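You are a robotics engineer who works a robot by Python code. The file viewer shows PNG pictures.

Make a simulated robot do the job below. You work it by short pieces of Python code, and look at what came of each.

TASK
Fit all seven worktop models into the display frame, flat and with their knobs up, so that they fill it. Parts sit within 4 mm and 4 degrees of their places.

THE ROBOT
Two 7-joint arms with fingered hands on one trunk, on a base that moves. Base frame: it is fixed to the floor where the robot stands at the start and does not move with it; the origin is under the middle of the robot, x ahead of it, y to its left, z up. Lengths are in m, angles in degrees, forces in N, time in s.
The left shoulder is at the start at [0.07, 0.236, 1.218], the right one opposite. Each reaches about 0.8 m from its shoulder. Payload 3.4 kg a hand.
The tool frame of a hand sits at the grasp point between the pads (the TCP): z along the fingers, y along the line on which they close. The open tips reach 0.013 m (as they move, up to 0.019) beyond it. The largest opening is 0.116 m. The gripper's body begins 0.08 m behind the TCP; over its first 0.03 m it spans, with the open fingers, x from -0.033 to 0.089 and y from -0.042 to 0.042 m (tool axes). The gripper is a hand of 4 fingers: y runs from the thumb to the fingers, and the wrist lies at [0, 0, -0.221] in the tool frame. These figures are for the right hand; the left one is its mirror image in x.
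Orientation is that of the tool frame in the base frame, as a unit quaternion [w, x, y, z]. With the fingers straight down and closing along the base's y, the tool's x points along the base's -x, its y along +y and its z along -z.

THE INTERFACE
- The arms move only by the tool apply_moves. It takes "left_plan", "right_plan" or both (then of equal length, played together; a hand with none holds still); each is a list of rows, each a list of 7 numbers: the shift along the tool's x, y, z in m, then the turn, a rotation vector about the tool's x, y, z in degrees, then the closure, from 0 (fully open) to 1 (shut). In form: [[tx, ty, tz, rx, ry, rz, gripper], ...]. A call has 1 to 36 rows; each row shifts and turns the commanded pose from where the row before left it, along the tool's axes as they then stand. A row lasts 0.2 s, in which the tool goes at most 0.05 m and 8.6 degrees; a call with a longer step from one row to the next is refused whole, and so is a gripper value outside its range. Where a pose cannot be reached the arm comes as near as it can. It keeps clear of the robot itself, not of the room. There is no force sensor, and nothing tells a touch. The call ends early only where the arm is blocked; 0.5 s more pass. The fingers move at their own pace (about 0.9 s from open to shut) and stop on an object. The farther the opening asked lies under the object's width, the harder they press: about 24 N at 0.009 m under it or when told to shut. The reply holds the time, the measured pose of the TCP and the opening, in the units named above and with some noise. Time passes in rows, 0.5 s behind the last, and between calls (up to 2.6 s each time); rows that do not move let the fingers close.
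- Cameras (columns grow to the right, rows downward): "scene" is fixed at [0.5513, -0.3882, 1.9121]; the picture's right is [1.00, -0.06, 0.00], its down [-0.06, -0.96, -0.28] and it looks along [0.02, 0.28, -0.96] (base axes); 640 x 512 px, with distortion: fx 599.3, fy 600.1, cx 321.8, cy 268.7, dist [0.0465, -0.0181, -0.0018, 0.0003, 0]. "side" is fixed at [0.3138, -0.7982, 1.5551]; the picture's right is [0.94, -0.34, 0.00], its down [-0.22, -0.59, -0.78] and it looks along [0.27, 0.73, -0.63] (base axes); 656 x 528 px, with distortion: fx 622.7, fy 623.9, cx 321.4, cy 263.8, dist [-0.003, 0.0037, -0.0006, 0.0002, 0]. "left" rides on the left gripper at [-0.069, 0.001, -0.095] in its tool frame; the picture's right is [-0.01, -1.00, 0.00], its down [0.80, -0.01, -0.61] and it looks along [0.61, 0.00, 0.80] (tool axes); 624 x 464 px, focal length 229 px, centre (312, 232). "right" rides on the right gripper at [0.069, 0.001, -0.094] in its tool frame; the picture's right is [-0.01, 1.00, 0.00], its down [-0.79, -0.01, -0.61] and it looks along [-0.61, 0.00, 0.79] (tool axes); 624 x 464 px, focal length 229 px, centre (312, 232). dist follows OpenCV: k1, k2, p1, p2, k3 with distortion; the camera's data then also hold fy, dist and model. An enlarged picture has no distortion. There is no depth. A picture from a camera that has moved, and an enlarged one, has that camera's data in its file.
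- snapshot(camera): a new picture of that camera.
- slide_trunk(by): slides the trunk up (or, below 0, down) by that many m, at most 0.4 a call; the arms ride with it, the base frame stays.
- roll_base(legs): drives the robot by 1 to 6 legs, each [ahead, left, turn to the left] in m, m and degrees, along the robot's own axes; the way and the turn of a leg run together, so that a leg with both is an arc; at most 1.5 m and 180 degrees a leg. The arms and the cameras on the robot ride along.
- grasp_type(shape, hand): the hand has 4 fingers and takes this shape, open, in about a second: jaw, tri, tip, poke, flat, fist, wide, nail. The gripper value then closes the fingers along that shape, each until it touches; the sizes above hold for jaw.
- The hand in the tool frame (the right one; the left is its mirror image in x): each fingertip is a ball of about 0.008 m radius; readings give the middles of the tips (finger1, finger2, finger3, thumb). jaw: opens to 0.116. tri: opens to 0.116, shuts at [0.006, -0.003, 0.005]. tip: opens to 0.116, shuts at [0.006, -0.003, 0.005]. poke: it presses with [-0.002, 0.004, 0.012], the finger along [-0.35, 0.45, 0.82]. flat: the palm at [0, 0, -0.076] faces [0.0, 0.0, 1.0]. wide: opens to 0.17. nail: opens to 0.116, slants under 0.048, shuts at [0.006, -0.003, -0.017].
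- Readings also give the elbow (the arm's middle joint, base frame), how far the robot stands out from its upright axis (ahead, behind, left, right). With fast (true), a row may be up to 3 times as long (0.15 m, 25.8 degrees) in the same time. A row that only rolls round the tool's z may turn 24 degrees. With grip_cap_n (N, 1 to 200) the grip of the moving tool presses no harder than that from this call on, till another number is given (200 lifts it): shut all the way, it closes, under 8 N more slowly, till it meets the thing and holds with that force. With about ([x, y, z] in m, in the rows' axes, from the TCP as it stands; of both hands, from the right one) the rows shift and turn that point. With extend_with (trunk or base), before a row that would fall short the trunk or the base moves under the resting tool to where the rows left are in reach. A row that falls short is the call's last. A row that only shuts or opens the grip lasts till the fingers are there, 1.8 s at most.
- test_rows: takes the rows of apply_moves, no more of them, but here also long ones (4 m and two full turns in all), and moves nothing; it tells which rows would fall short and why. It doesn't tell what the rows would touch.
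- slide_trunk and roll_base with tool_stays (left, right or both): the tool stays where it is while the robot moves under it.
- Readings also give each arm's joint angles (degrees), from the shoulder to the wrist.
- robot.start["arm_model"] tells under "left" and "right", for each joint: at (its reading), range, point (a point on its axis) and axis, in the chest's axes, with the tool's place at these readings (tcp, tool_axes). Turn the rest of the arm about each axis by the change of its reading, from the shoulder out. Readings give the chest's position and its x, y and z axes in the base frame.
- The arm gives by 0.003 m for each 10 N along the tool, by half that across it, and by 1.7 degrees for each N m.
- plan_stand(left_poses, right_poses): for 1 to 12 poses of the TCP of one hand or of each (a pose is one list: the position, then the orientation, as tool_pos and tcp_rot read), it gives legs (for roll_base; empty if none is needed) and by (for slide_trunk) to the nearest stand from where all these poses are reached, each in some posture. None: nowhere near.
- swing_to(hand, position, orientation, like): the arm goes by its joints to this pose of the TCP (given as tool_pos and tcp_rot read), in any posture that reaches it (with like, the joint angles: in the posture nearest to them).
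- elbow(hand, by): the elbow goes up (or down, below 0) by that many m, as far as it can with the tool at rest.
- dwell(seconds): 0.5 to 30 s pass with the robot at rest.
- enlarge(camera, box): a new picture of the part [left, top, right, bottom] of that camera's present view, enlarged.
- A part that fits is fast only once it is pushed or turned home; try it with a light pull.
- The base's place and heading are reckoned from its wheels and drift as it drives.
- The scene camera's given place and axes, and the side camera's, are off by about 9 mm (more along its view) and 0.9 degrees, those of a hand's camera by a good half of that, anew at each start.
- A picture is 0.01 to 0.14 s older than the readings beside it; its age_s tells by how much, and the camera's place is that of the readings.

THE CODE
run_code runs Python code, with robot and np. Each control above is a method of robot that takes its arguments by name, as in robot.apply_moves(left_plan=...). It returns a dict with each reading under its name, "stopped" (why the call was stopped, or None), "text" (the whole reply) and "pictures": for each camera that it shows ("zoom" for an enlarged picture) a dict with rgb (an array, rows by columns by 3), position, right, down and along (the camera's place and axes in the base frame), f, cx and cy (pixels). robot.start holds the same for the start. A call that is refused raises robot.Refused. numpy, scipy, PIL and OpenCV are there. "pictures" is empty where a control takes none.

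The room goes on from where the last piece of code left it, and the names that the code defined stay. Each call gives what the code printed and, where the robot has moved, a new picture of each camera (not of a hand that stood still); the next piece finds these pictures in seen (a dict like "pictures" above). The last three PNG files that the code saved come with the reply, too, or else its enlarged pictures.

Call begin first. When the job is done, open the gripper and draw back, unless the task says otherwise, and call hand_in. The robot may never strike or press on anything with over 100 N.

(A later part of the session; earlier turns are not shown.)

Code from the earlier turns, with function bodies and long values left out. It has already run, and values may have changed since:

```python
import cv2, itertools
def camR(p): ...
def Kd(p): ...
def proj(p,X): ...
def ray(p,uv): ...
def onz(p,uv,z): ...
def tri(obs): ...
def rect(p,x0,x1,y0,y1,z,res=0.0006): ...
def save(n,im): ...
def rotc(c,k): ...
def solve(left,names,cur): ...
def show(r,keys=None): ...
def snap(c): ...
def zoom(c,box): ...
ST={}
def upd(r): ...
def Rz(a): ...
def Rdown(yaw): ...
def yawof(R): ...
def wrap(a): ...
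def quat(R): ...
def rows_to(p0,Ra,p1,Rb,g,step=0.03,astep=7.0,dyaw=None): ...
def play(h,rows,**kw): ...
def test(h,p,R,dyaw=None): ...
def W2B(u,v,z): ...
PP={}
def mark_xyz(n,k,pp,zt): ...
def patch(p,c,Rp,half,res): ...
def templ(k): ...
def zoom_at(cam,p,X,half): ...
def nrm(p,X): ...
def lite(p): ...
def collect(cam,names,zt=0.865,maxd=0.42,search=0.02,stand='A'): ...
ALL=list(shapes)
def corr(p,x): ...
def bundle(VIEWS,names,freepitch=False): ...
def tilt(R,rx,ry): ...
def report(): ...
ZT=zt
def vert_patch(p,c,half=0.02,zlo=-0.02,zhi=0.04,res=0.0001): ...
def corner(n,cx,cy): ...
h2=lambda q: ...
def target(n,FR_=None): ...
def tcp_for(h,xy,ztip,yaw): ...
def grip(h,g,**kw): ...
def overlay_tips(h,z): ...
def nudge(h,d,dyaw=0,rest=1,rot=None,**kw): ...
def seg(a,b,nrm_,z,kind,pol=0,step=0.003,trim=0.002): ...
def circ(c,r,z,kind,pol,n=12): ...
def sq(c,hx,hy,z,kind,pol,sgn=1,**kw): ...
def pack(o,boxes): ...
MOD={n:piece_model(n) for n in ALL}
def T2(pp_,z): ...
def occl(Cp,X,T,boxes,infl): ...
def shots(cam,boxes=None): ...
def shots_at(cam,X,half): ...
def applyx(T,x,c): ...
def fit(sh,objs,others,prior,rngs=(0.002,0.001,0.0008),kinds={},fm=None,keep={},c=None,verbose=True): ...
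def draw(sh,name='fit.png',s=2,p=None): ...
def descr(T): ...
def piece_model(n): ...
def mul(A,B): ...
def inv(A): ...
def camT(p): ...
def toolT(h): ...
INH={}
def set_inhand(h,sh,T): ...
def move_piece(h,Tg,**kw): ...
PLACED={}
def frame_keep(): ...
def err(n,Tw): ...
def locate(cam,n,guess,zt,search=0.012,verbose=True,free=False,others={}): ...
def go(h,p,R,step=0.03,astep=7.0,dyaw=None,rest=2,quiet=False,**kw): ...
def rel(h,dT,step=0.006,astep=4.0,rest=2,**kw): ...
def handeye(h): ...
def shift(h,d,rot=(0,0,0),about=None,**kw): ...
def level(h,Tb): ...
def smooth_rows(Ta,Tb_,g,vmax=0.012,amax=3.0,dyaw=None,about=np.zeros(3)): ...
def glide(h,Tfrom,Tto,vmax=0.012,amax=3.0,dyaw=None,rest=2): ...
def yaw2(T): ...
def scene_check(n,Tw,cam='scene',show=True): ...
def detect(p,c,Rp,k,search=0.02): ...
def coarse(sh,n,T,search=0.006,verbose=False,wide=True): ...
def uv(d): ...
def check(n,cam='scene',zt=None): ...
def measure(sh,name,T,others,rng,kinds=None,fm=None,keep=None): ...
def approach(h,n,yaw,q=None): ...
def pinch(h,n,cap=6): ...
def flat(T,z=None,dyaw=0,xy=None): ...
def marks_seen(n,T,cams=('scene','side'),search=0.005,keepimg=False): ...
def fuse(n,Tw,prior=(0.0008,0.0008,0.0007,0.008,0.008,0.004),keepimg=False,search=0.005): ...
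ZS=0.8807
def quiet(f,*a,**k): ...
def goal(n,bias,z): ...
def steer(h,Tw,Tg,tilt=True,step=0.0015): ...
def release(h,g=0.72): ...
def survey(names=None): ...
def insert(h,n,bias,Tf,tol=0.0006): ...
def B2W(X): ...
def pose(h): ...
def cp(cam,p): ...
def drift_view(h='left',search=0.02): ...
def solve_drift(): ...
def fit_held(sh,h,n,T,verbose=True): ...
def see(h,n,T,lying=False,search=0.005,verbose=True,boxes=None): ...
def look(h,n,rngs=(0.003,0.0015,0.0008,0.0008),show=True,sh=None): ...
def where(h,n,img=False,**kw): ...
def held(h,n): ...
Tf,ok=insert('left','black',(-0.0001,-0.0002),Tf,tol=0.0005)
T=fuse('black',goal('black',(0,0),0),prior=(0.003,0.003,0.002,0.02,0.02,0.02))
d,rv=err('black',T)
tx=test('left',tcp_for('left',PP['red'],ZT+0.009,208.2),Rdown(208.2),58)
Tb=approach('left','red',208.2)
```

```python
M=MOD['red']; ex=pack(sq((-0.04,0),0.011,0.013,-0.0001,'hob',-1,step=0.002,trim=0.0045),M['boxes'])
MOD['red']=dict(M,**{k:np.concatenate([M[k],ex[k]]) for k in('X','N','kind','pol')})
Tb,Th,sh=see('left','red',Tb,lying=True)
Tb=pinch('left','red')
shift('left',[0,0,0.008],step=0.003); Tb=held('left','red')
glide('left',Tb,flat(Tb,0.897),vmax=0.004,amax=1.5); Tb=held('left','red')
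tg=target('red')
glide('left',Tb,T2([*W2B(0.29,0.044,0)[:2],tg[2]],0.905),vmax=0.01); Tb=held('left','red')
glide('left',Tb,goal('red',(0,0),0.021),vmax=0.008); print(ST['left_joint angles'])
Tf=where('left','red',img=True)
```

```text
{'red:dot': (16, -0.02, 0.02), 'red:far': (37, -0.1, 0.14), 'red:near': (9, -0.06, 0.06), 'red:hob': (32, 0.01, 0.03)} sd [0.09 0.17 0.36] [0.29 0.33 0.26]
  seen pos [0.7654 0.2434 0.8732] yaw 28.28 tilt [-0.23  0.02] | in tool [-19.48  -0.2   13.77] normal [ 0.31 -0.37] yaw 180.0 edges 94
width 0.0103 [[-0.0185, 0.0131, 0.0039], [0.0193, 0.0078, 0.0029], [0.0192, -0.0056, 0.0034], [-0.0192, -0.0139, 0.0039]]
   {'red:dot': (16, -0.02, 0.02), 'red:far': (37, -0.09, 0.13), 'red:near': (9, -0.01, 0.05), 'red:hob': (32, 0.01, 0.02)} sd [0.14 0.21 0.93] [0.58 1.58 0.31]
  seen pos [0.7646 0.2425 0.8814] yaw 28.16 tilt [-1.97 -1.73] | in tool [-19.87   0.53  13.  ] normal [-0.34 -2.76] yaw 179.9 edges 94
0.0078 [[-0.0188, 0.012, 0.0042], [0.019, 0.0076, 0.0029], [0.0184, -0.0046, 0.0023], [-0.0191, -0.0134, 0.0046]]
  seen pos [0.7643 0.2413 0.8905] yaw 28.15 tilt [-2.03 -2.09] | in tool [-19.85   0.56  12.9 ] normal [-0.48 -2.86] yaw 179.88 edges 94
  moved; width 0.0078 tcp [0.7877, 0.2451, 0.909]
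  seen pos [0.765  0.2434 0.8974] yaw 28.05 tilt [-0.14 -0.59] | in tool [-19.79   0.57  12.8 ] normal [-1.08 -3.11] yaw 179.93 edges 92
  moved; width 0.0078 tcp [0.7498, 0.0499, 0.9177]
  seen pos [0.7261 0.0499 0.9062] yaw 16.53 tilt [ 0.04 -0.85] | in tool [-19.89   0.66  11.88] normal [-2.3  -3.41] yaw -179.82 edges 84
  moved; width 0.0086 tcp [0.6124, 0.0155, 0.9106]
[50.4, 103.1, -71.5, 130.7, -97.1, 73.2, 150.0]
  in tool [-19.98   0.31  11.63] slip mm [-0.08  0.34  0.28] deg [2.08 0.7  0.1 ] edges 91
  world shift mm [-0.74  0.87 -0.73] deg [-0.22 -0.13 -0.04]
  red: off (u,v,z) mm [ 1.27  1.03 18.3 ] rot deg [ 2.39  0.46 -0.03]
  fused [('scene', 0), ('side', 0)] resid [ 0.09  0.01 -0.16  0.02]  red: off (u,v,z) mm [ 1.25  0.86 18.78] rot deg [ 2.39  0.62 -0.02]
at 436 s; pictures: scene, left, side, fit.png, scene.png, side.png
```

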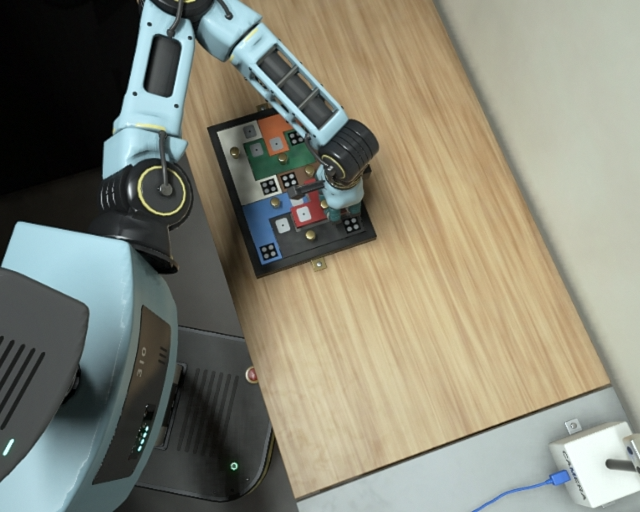

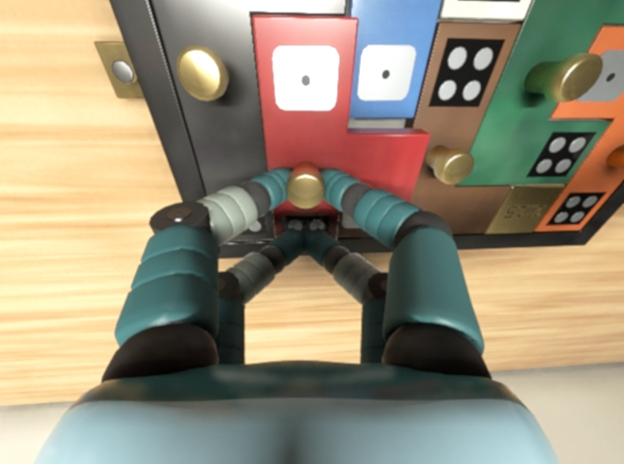

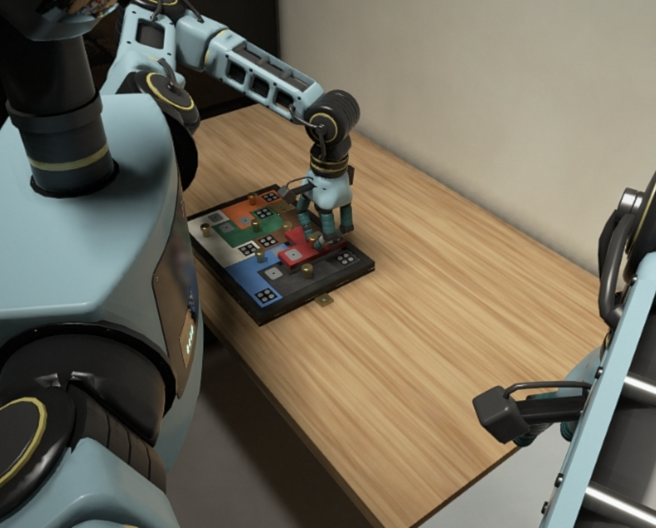

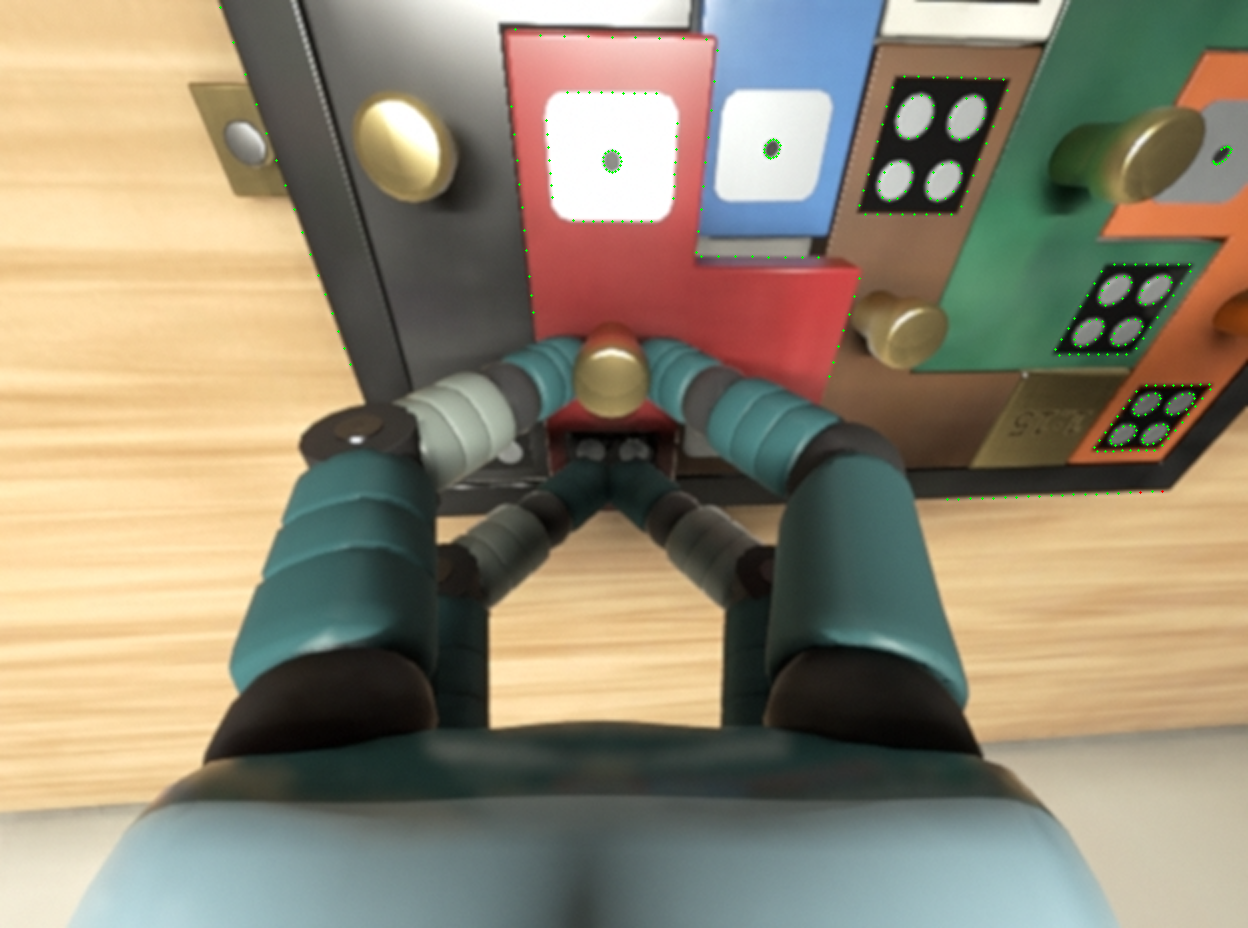

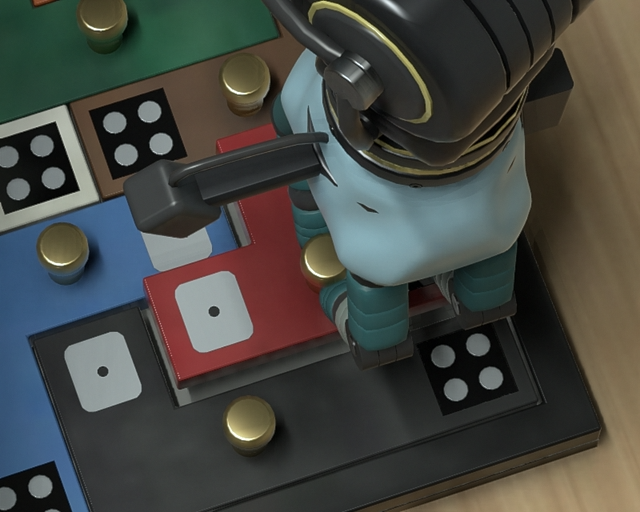

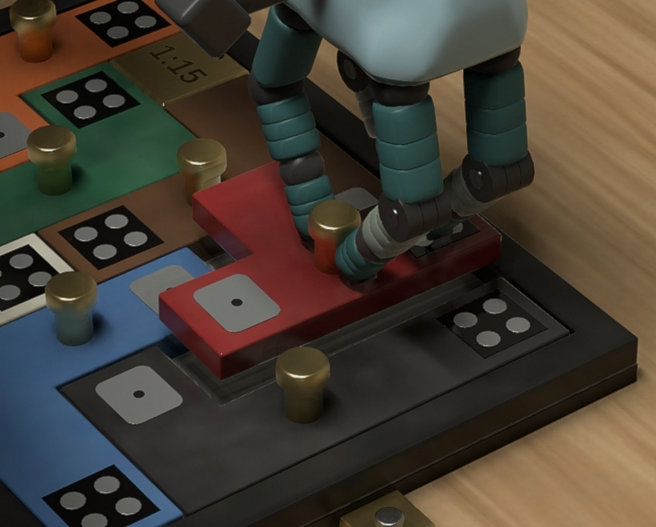

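```python
Tf,ok=insert('left','red',(-0.0005,0.0),Tf,tol=0.0005); print(ok)
```

```text
in tool [-19.99   0.28  11.65] slip mm [-0.02  0.02 -0.02] deg [ 0.23  0.05 -0.03] edges 90
  world shift mm [0.09 0.51 2.02] deg [-0.21 -0.07  0.03]
  red: off (u,v,z) mm [-0.93  0.02 13.82] rot deg [ 0.33 -0.13 -0.07]
  fused [('scene', 0), ('side', 0)] resid [ 0.1   0.03 -0.2  -0.01]  red: off (u,v,z) mm [-0.91 -0.01 14.16] rot deg [ 0.33 -0.01 -0.06]
  in tool [-20.     0.14  12.82] slip mm [-0.03  0.17 -1.17] deg [-2.31  1.15  0.74] edges 88
  world shift mm [0.01 0.66 1.15] deg [-0.14 -0.11  0.  ]
  red: off (u,v,z) mm [-0.09  0.64  6.21] rot deg [-2.11  0.98  0.68]
  fused [('scene', 0), ('side', 0)] resid [ 0.1   0.02 -0.18  0.01]  red: off (u,v,z) mm [-0.1   0.52  6.63] rot deg [-2.11  1.12  0.69]
seems to rest on an edge
False
at 439 s; pictures: scene, left, side, 1354_zoom.png, 1355_zoom.png, 1356_zoom.png
```

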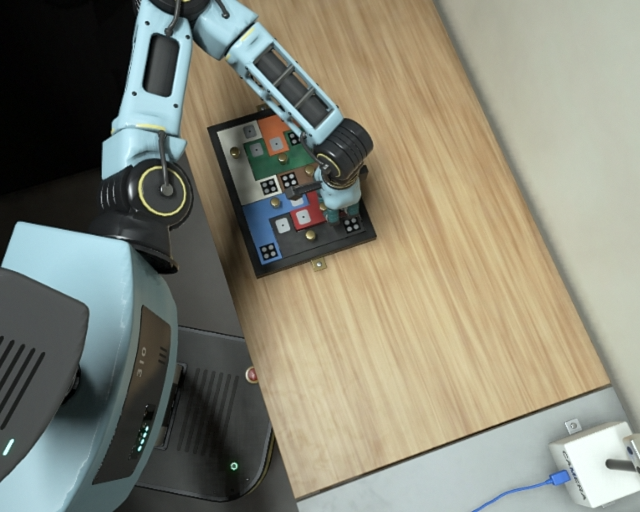

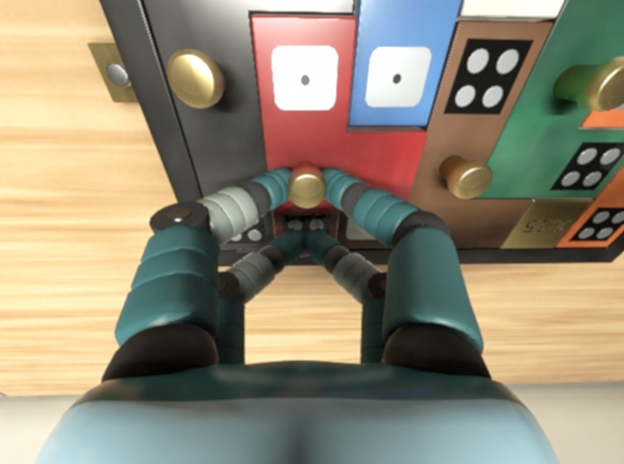

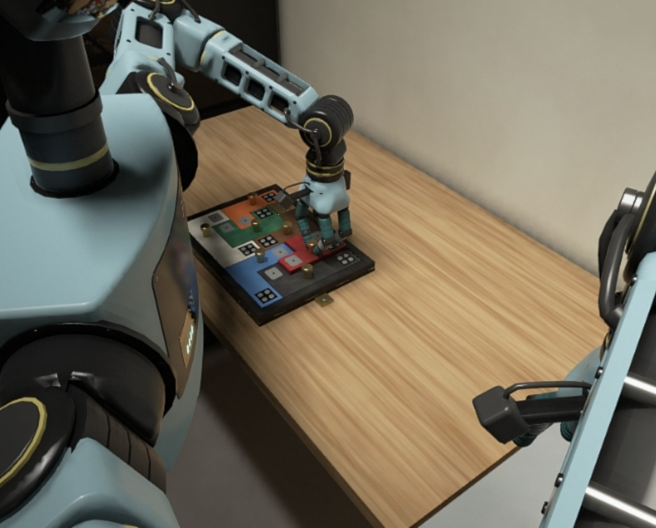

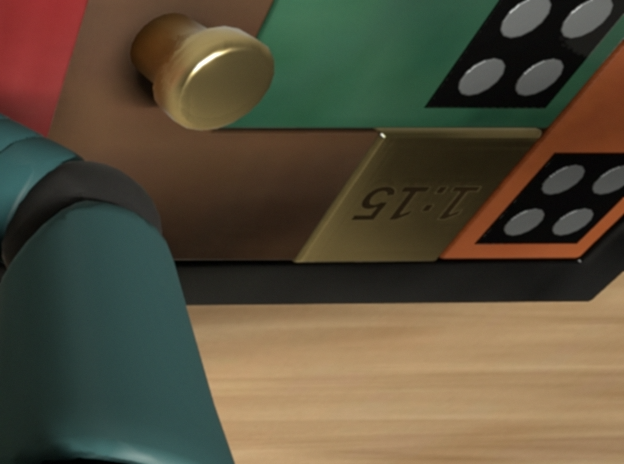

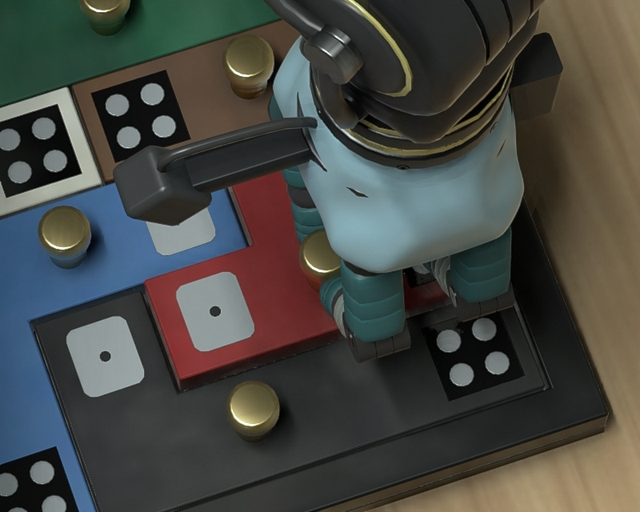

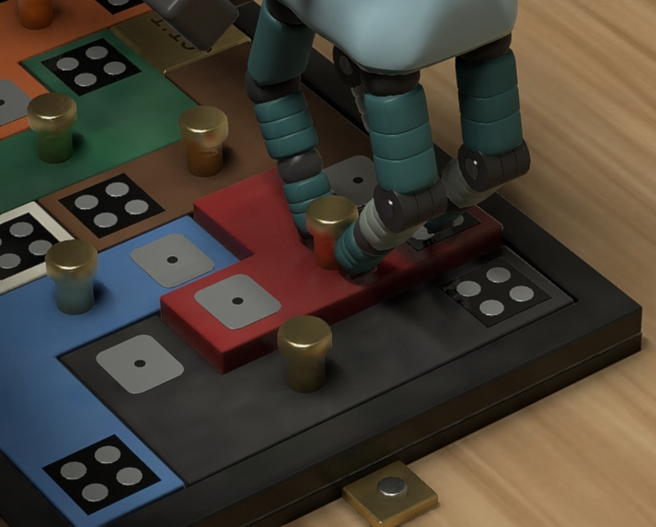

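```python
steer('left',Tf,goal('red',(-0.0004,0.0002,0.3),0.0005),tilt=False); Tf=where('left','red',img=True)
```

```text
in tool [-20.17   0.61  10.36] slip mm [-0.17 -0.61  2.42] deg [-0.34 -3.77 -0.79] edges 76
  world shift mm [-1.    0.69  0.95] deg [-0.16 -0.13  0.08]
  red: off (u,v,z) mm [ 0.08 -0.05  2.88] rot deg [-2.42 -2.7  -0.1 ]
  fused [('scene', 0), ('side', 0)] resid [ 0.09  0.02 -0.17  0.01]  red: off (u,v,z) mm [ 0.31 -0.2   3.4 ] rot deg [-2.42 -2.53 -0.08]
at 441 s; pictures: scene, left, side, fit.png, scene.png, side.png
```

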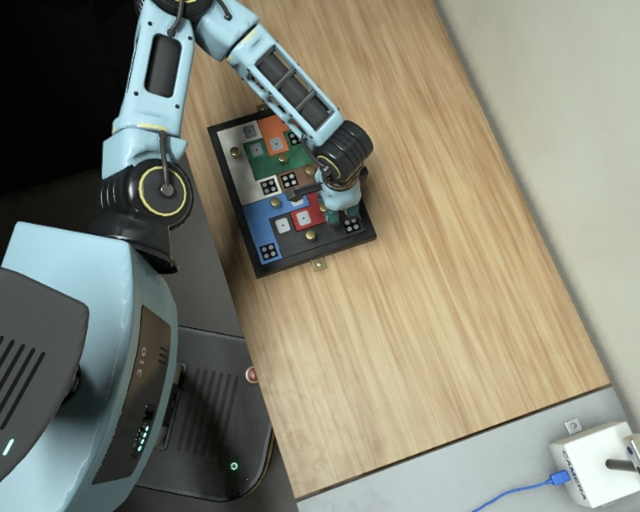

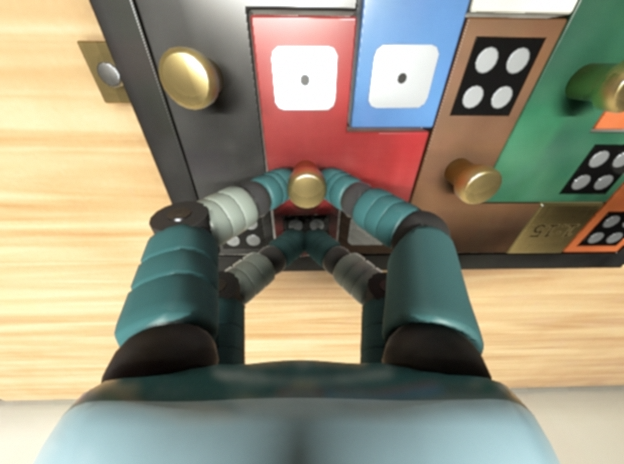

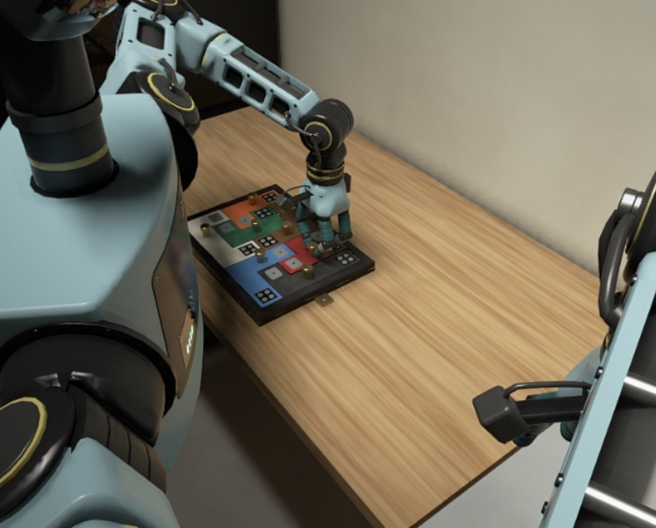

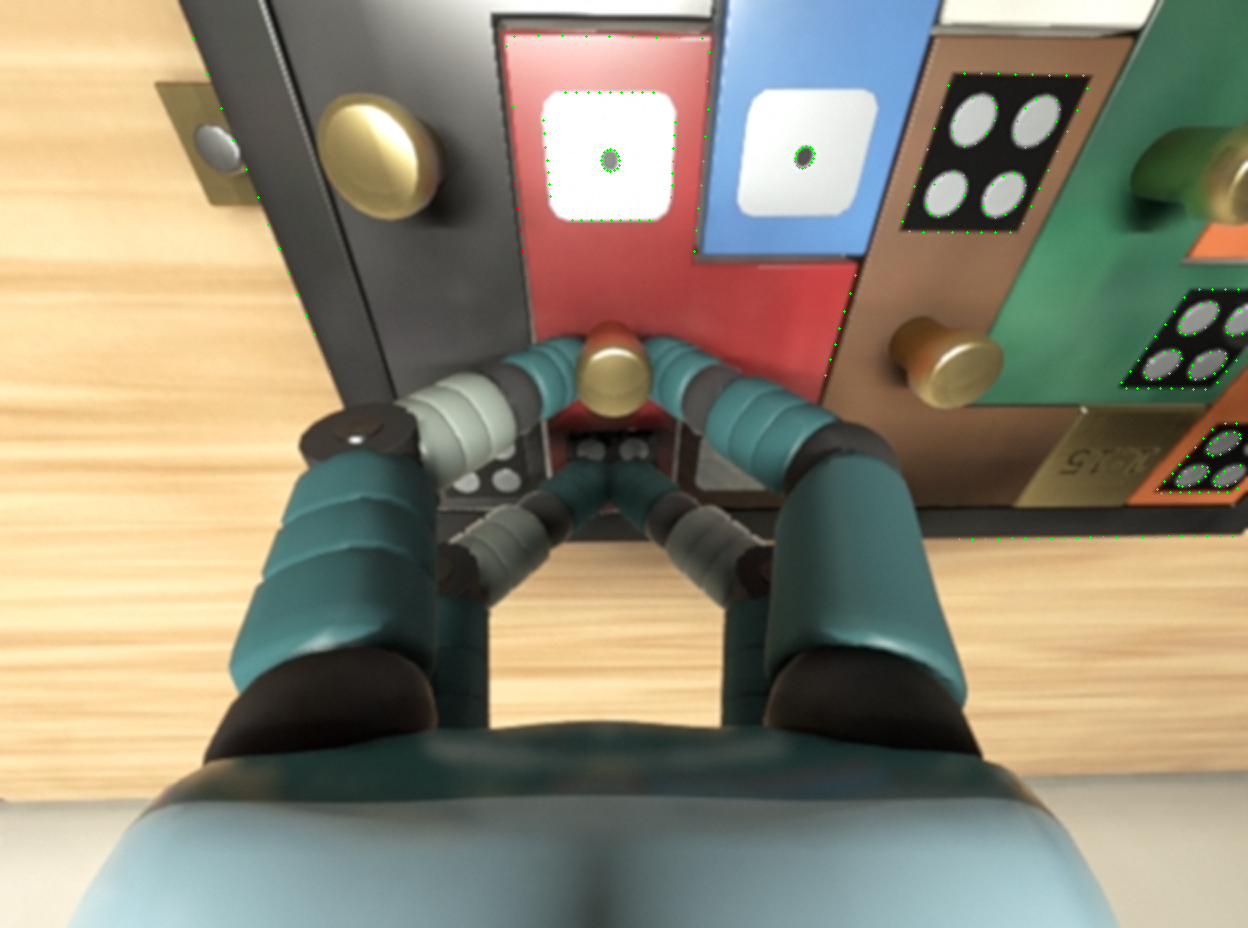

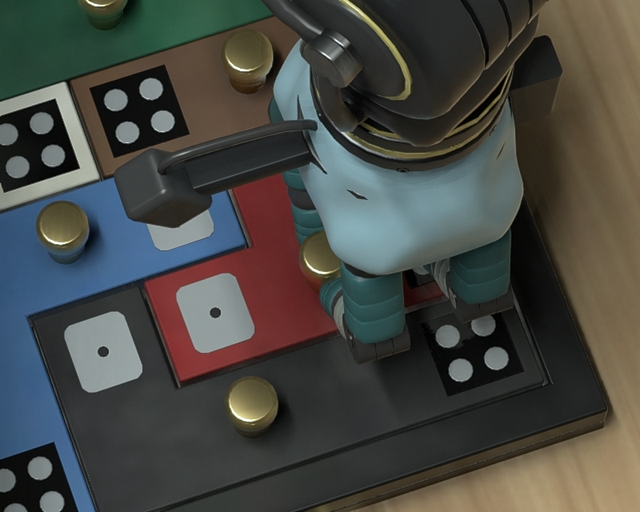

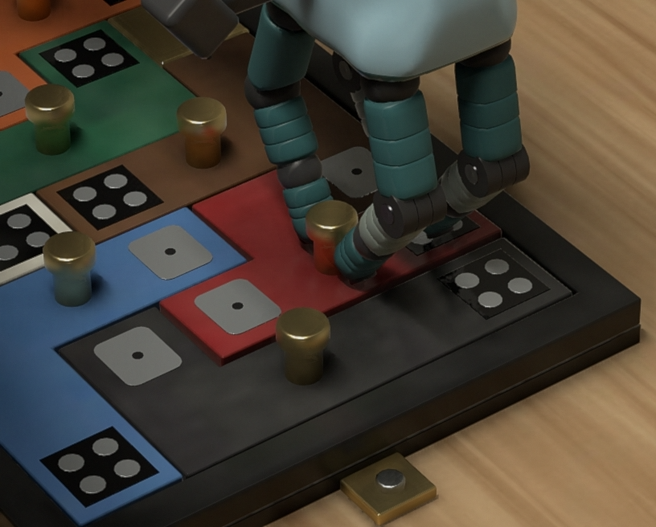

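```python
release('left')
shift('left',[0,0,0.06],step=0.02,rest=0)
go('left',W2B(0.24,0.30,1.08),Rdown(90),dyaw=-106)
grip('left',0.0)
upd(robot.dwell(seconds=2))
for n in ALL:
    T=fuse(n,T2(PLACED.get(n,target(n)),ZS),prior=(0.003,0.003,0.004,0.03,0.03,0.03)); PLACED[n]=np.array([T[1][0],T[1][1],yaw2(T)])
save('scene.png',cv2.resize(zoom('scene',[195,85,395,285])['rgb'],None,fx=1.6,fy=1.6,interpolation=cv2.INTER_CUBIC))
save('side.png',cv2.resize(zoom('side',[170,170,385,340])['rgb'],None,fx=1.6,fy=1.6,interpolation=cv2.INTER_CUBIC))
```

```text
opened 0.0319 [[-0.0189, 0.0239, 0.0047], [0.0197, 0.0241, 0.0054], [0.019, -0.0239, 0.0043], [-0.0185, -0.0238, 0.005]]
left at [0.6094 0.2851 1.0801] err mm [1.4 0.6 0.1] rot err [-0.12 -0.14 -0.06] w 0.0319 t 450.6
width 0.1159 [[-0.0185, 0.0649, 0.0043], [0.0189, 0.0659, 0.0045], [0.0192, -0.0661, 0.0046], [-0.0197, -0.0656, 0.004]]
  fused [('scene', 0), ('scene', 1), ('side', 0), ('side', 1)] resid [ 0.07  0.05  0.09  0.01 -0.17 -0.03 -0.12 -0.  ]  red: off (u,v,z) mm [-0.14 -0.19  0.06] rot deg [-0.   -0.05  0.04]
  fused [('scene', 0), ('scene', 1), ('side', 0), ('side', 1)] resid [ 0.08  0.04  0.09  0.02 -0.21 -0.03 -0.11 -0.01]  black: off (u,v,z) mm [-0.33 -0.46  0.03] rot deg [-0.03 -0.08  0.12]
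  fused [('scene', 0), ('scene', 1), ('side', 0), ('side', 1)] resid [ 0.03  0.03  0.13  0.05 -0.18 -0.02 -0.14 -0.05]  brown: off (u,v,z) mm [-0.51  0.29  0.03] rot deg [-0.04 -0.08 -0.05]
  fused [('scene', 0), ('scene', 1), ('side', 0), ('side', 1)] resid [ 0.12  0.06  0.12  0.03 -0.26 -0.05 -0.19 -0.02]  green: off (u,v,z) mm [-0.25 -0.14 -0.14] rot deg [-0.02 -0.05 -0.18]
  fused [('scene', 0), ('scene', 1), ('side', 0), ('side', 1)] resid [ 0.08  0.09  0.12 -0.   -0.2  -0.07 -0.18 -0.  ]  blue: off (u,v,z) mm [-0.64  0.37 -0.09] rot deg [ 0.08 -0.06  0.34]
  fused [('scene', 0), ('scene', 1), ('side', 0), ('side', 1)] resid [ 0.1   0.04  0.08  0.03 -0.2  -0.04 -0.15 -0.02]  orange: off (u,v,z) mm [-0.3  -0.44 -0.18] rot deg [ 0.04 -0.06 -0.15]
  fused [('scene', 0), ('scene', 1), ('side', 0), ('side', 1)] resid [ 0.14  0.09  0.12  0.   -0.26 -0.1  -0.23  0.  ]  white: off (u,v,z) mm [-0.84  0.56 -0.14] rot deg [0.06 0.02 0.  ]
at 454 s; pictures: scene, left, side, scene.png, side.png
```

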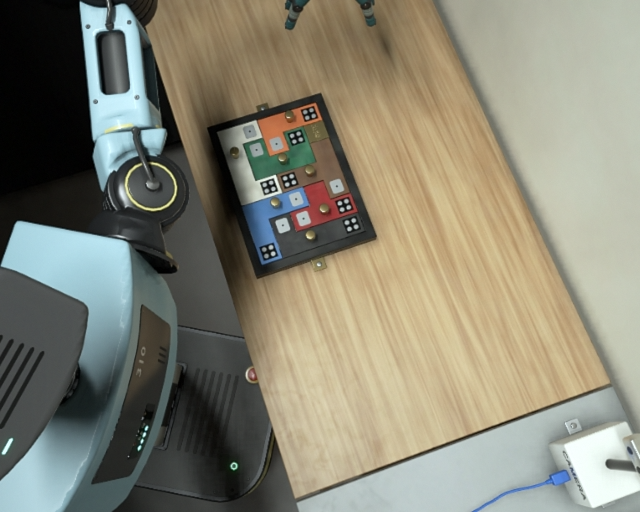

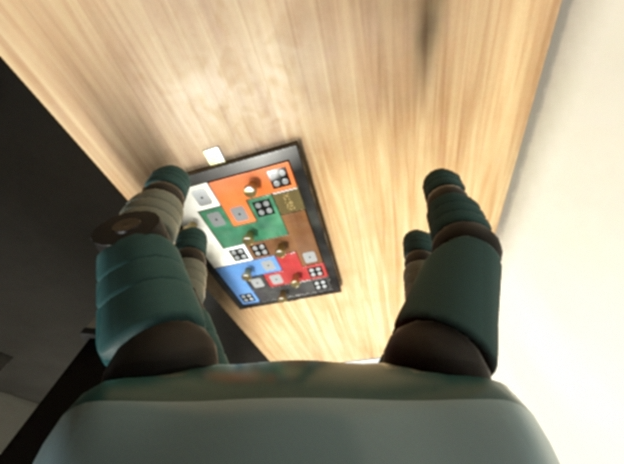

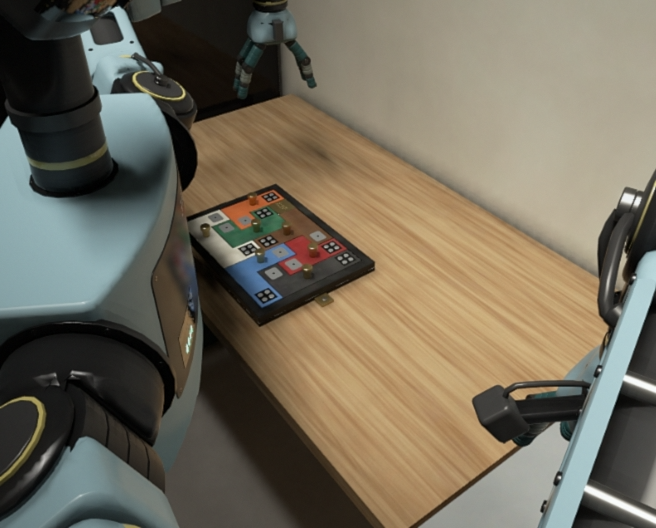

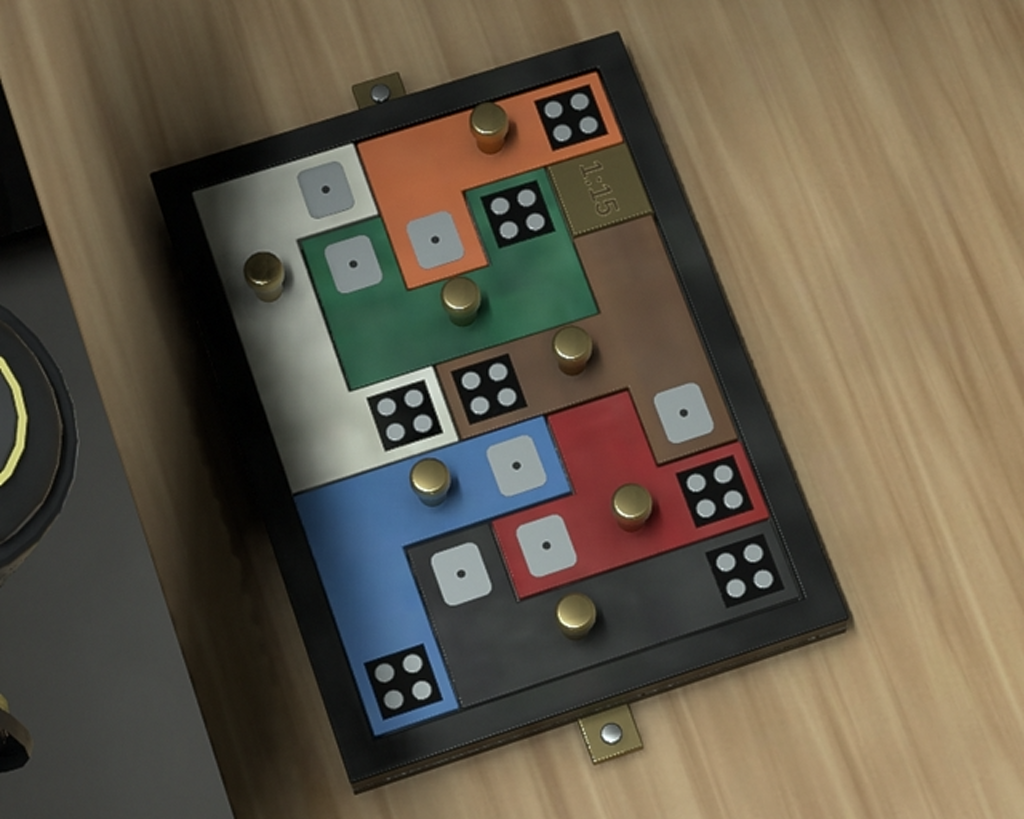

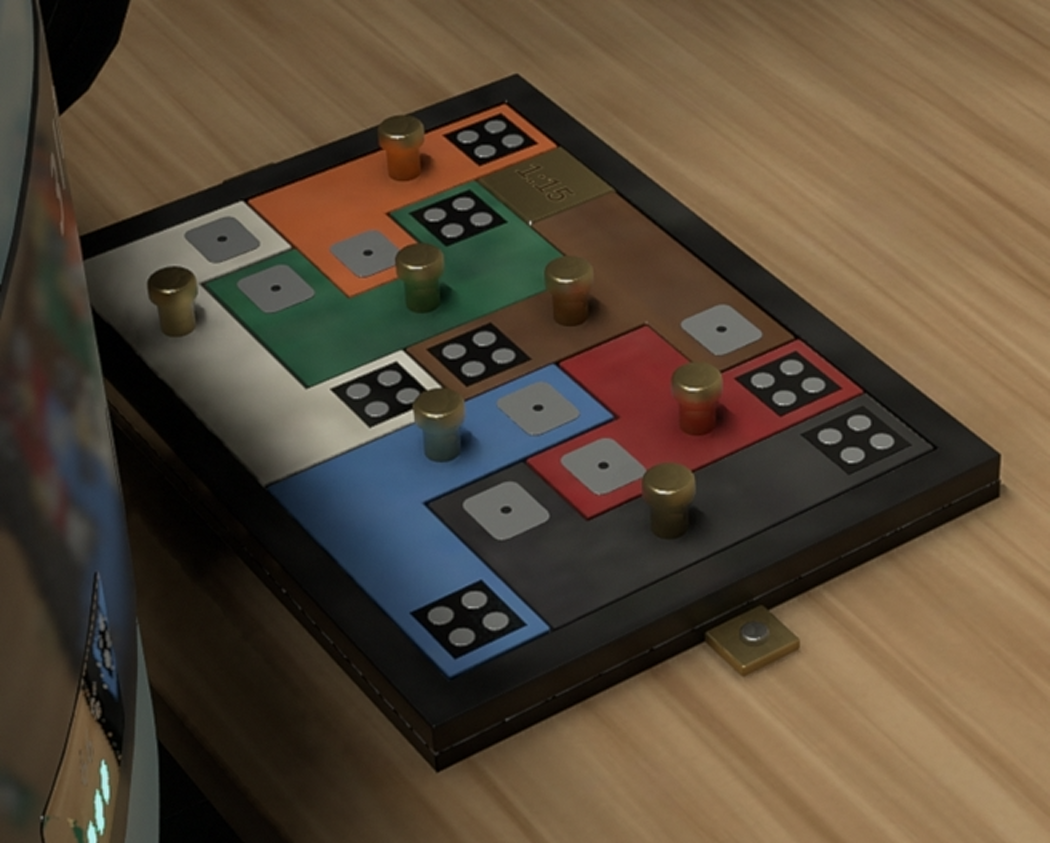

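Request:
hand_in()

```text
Handed in.
```

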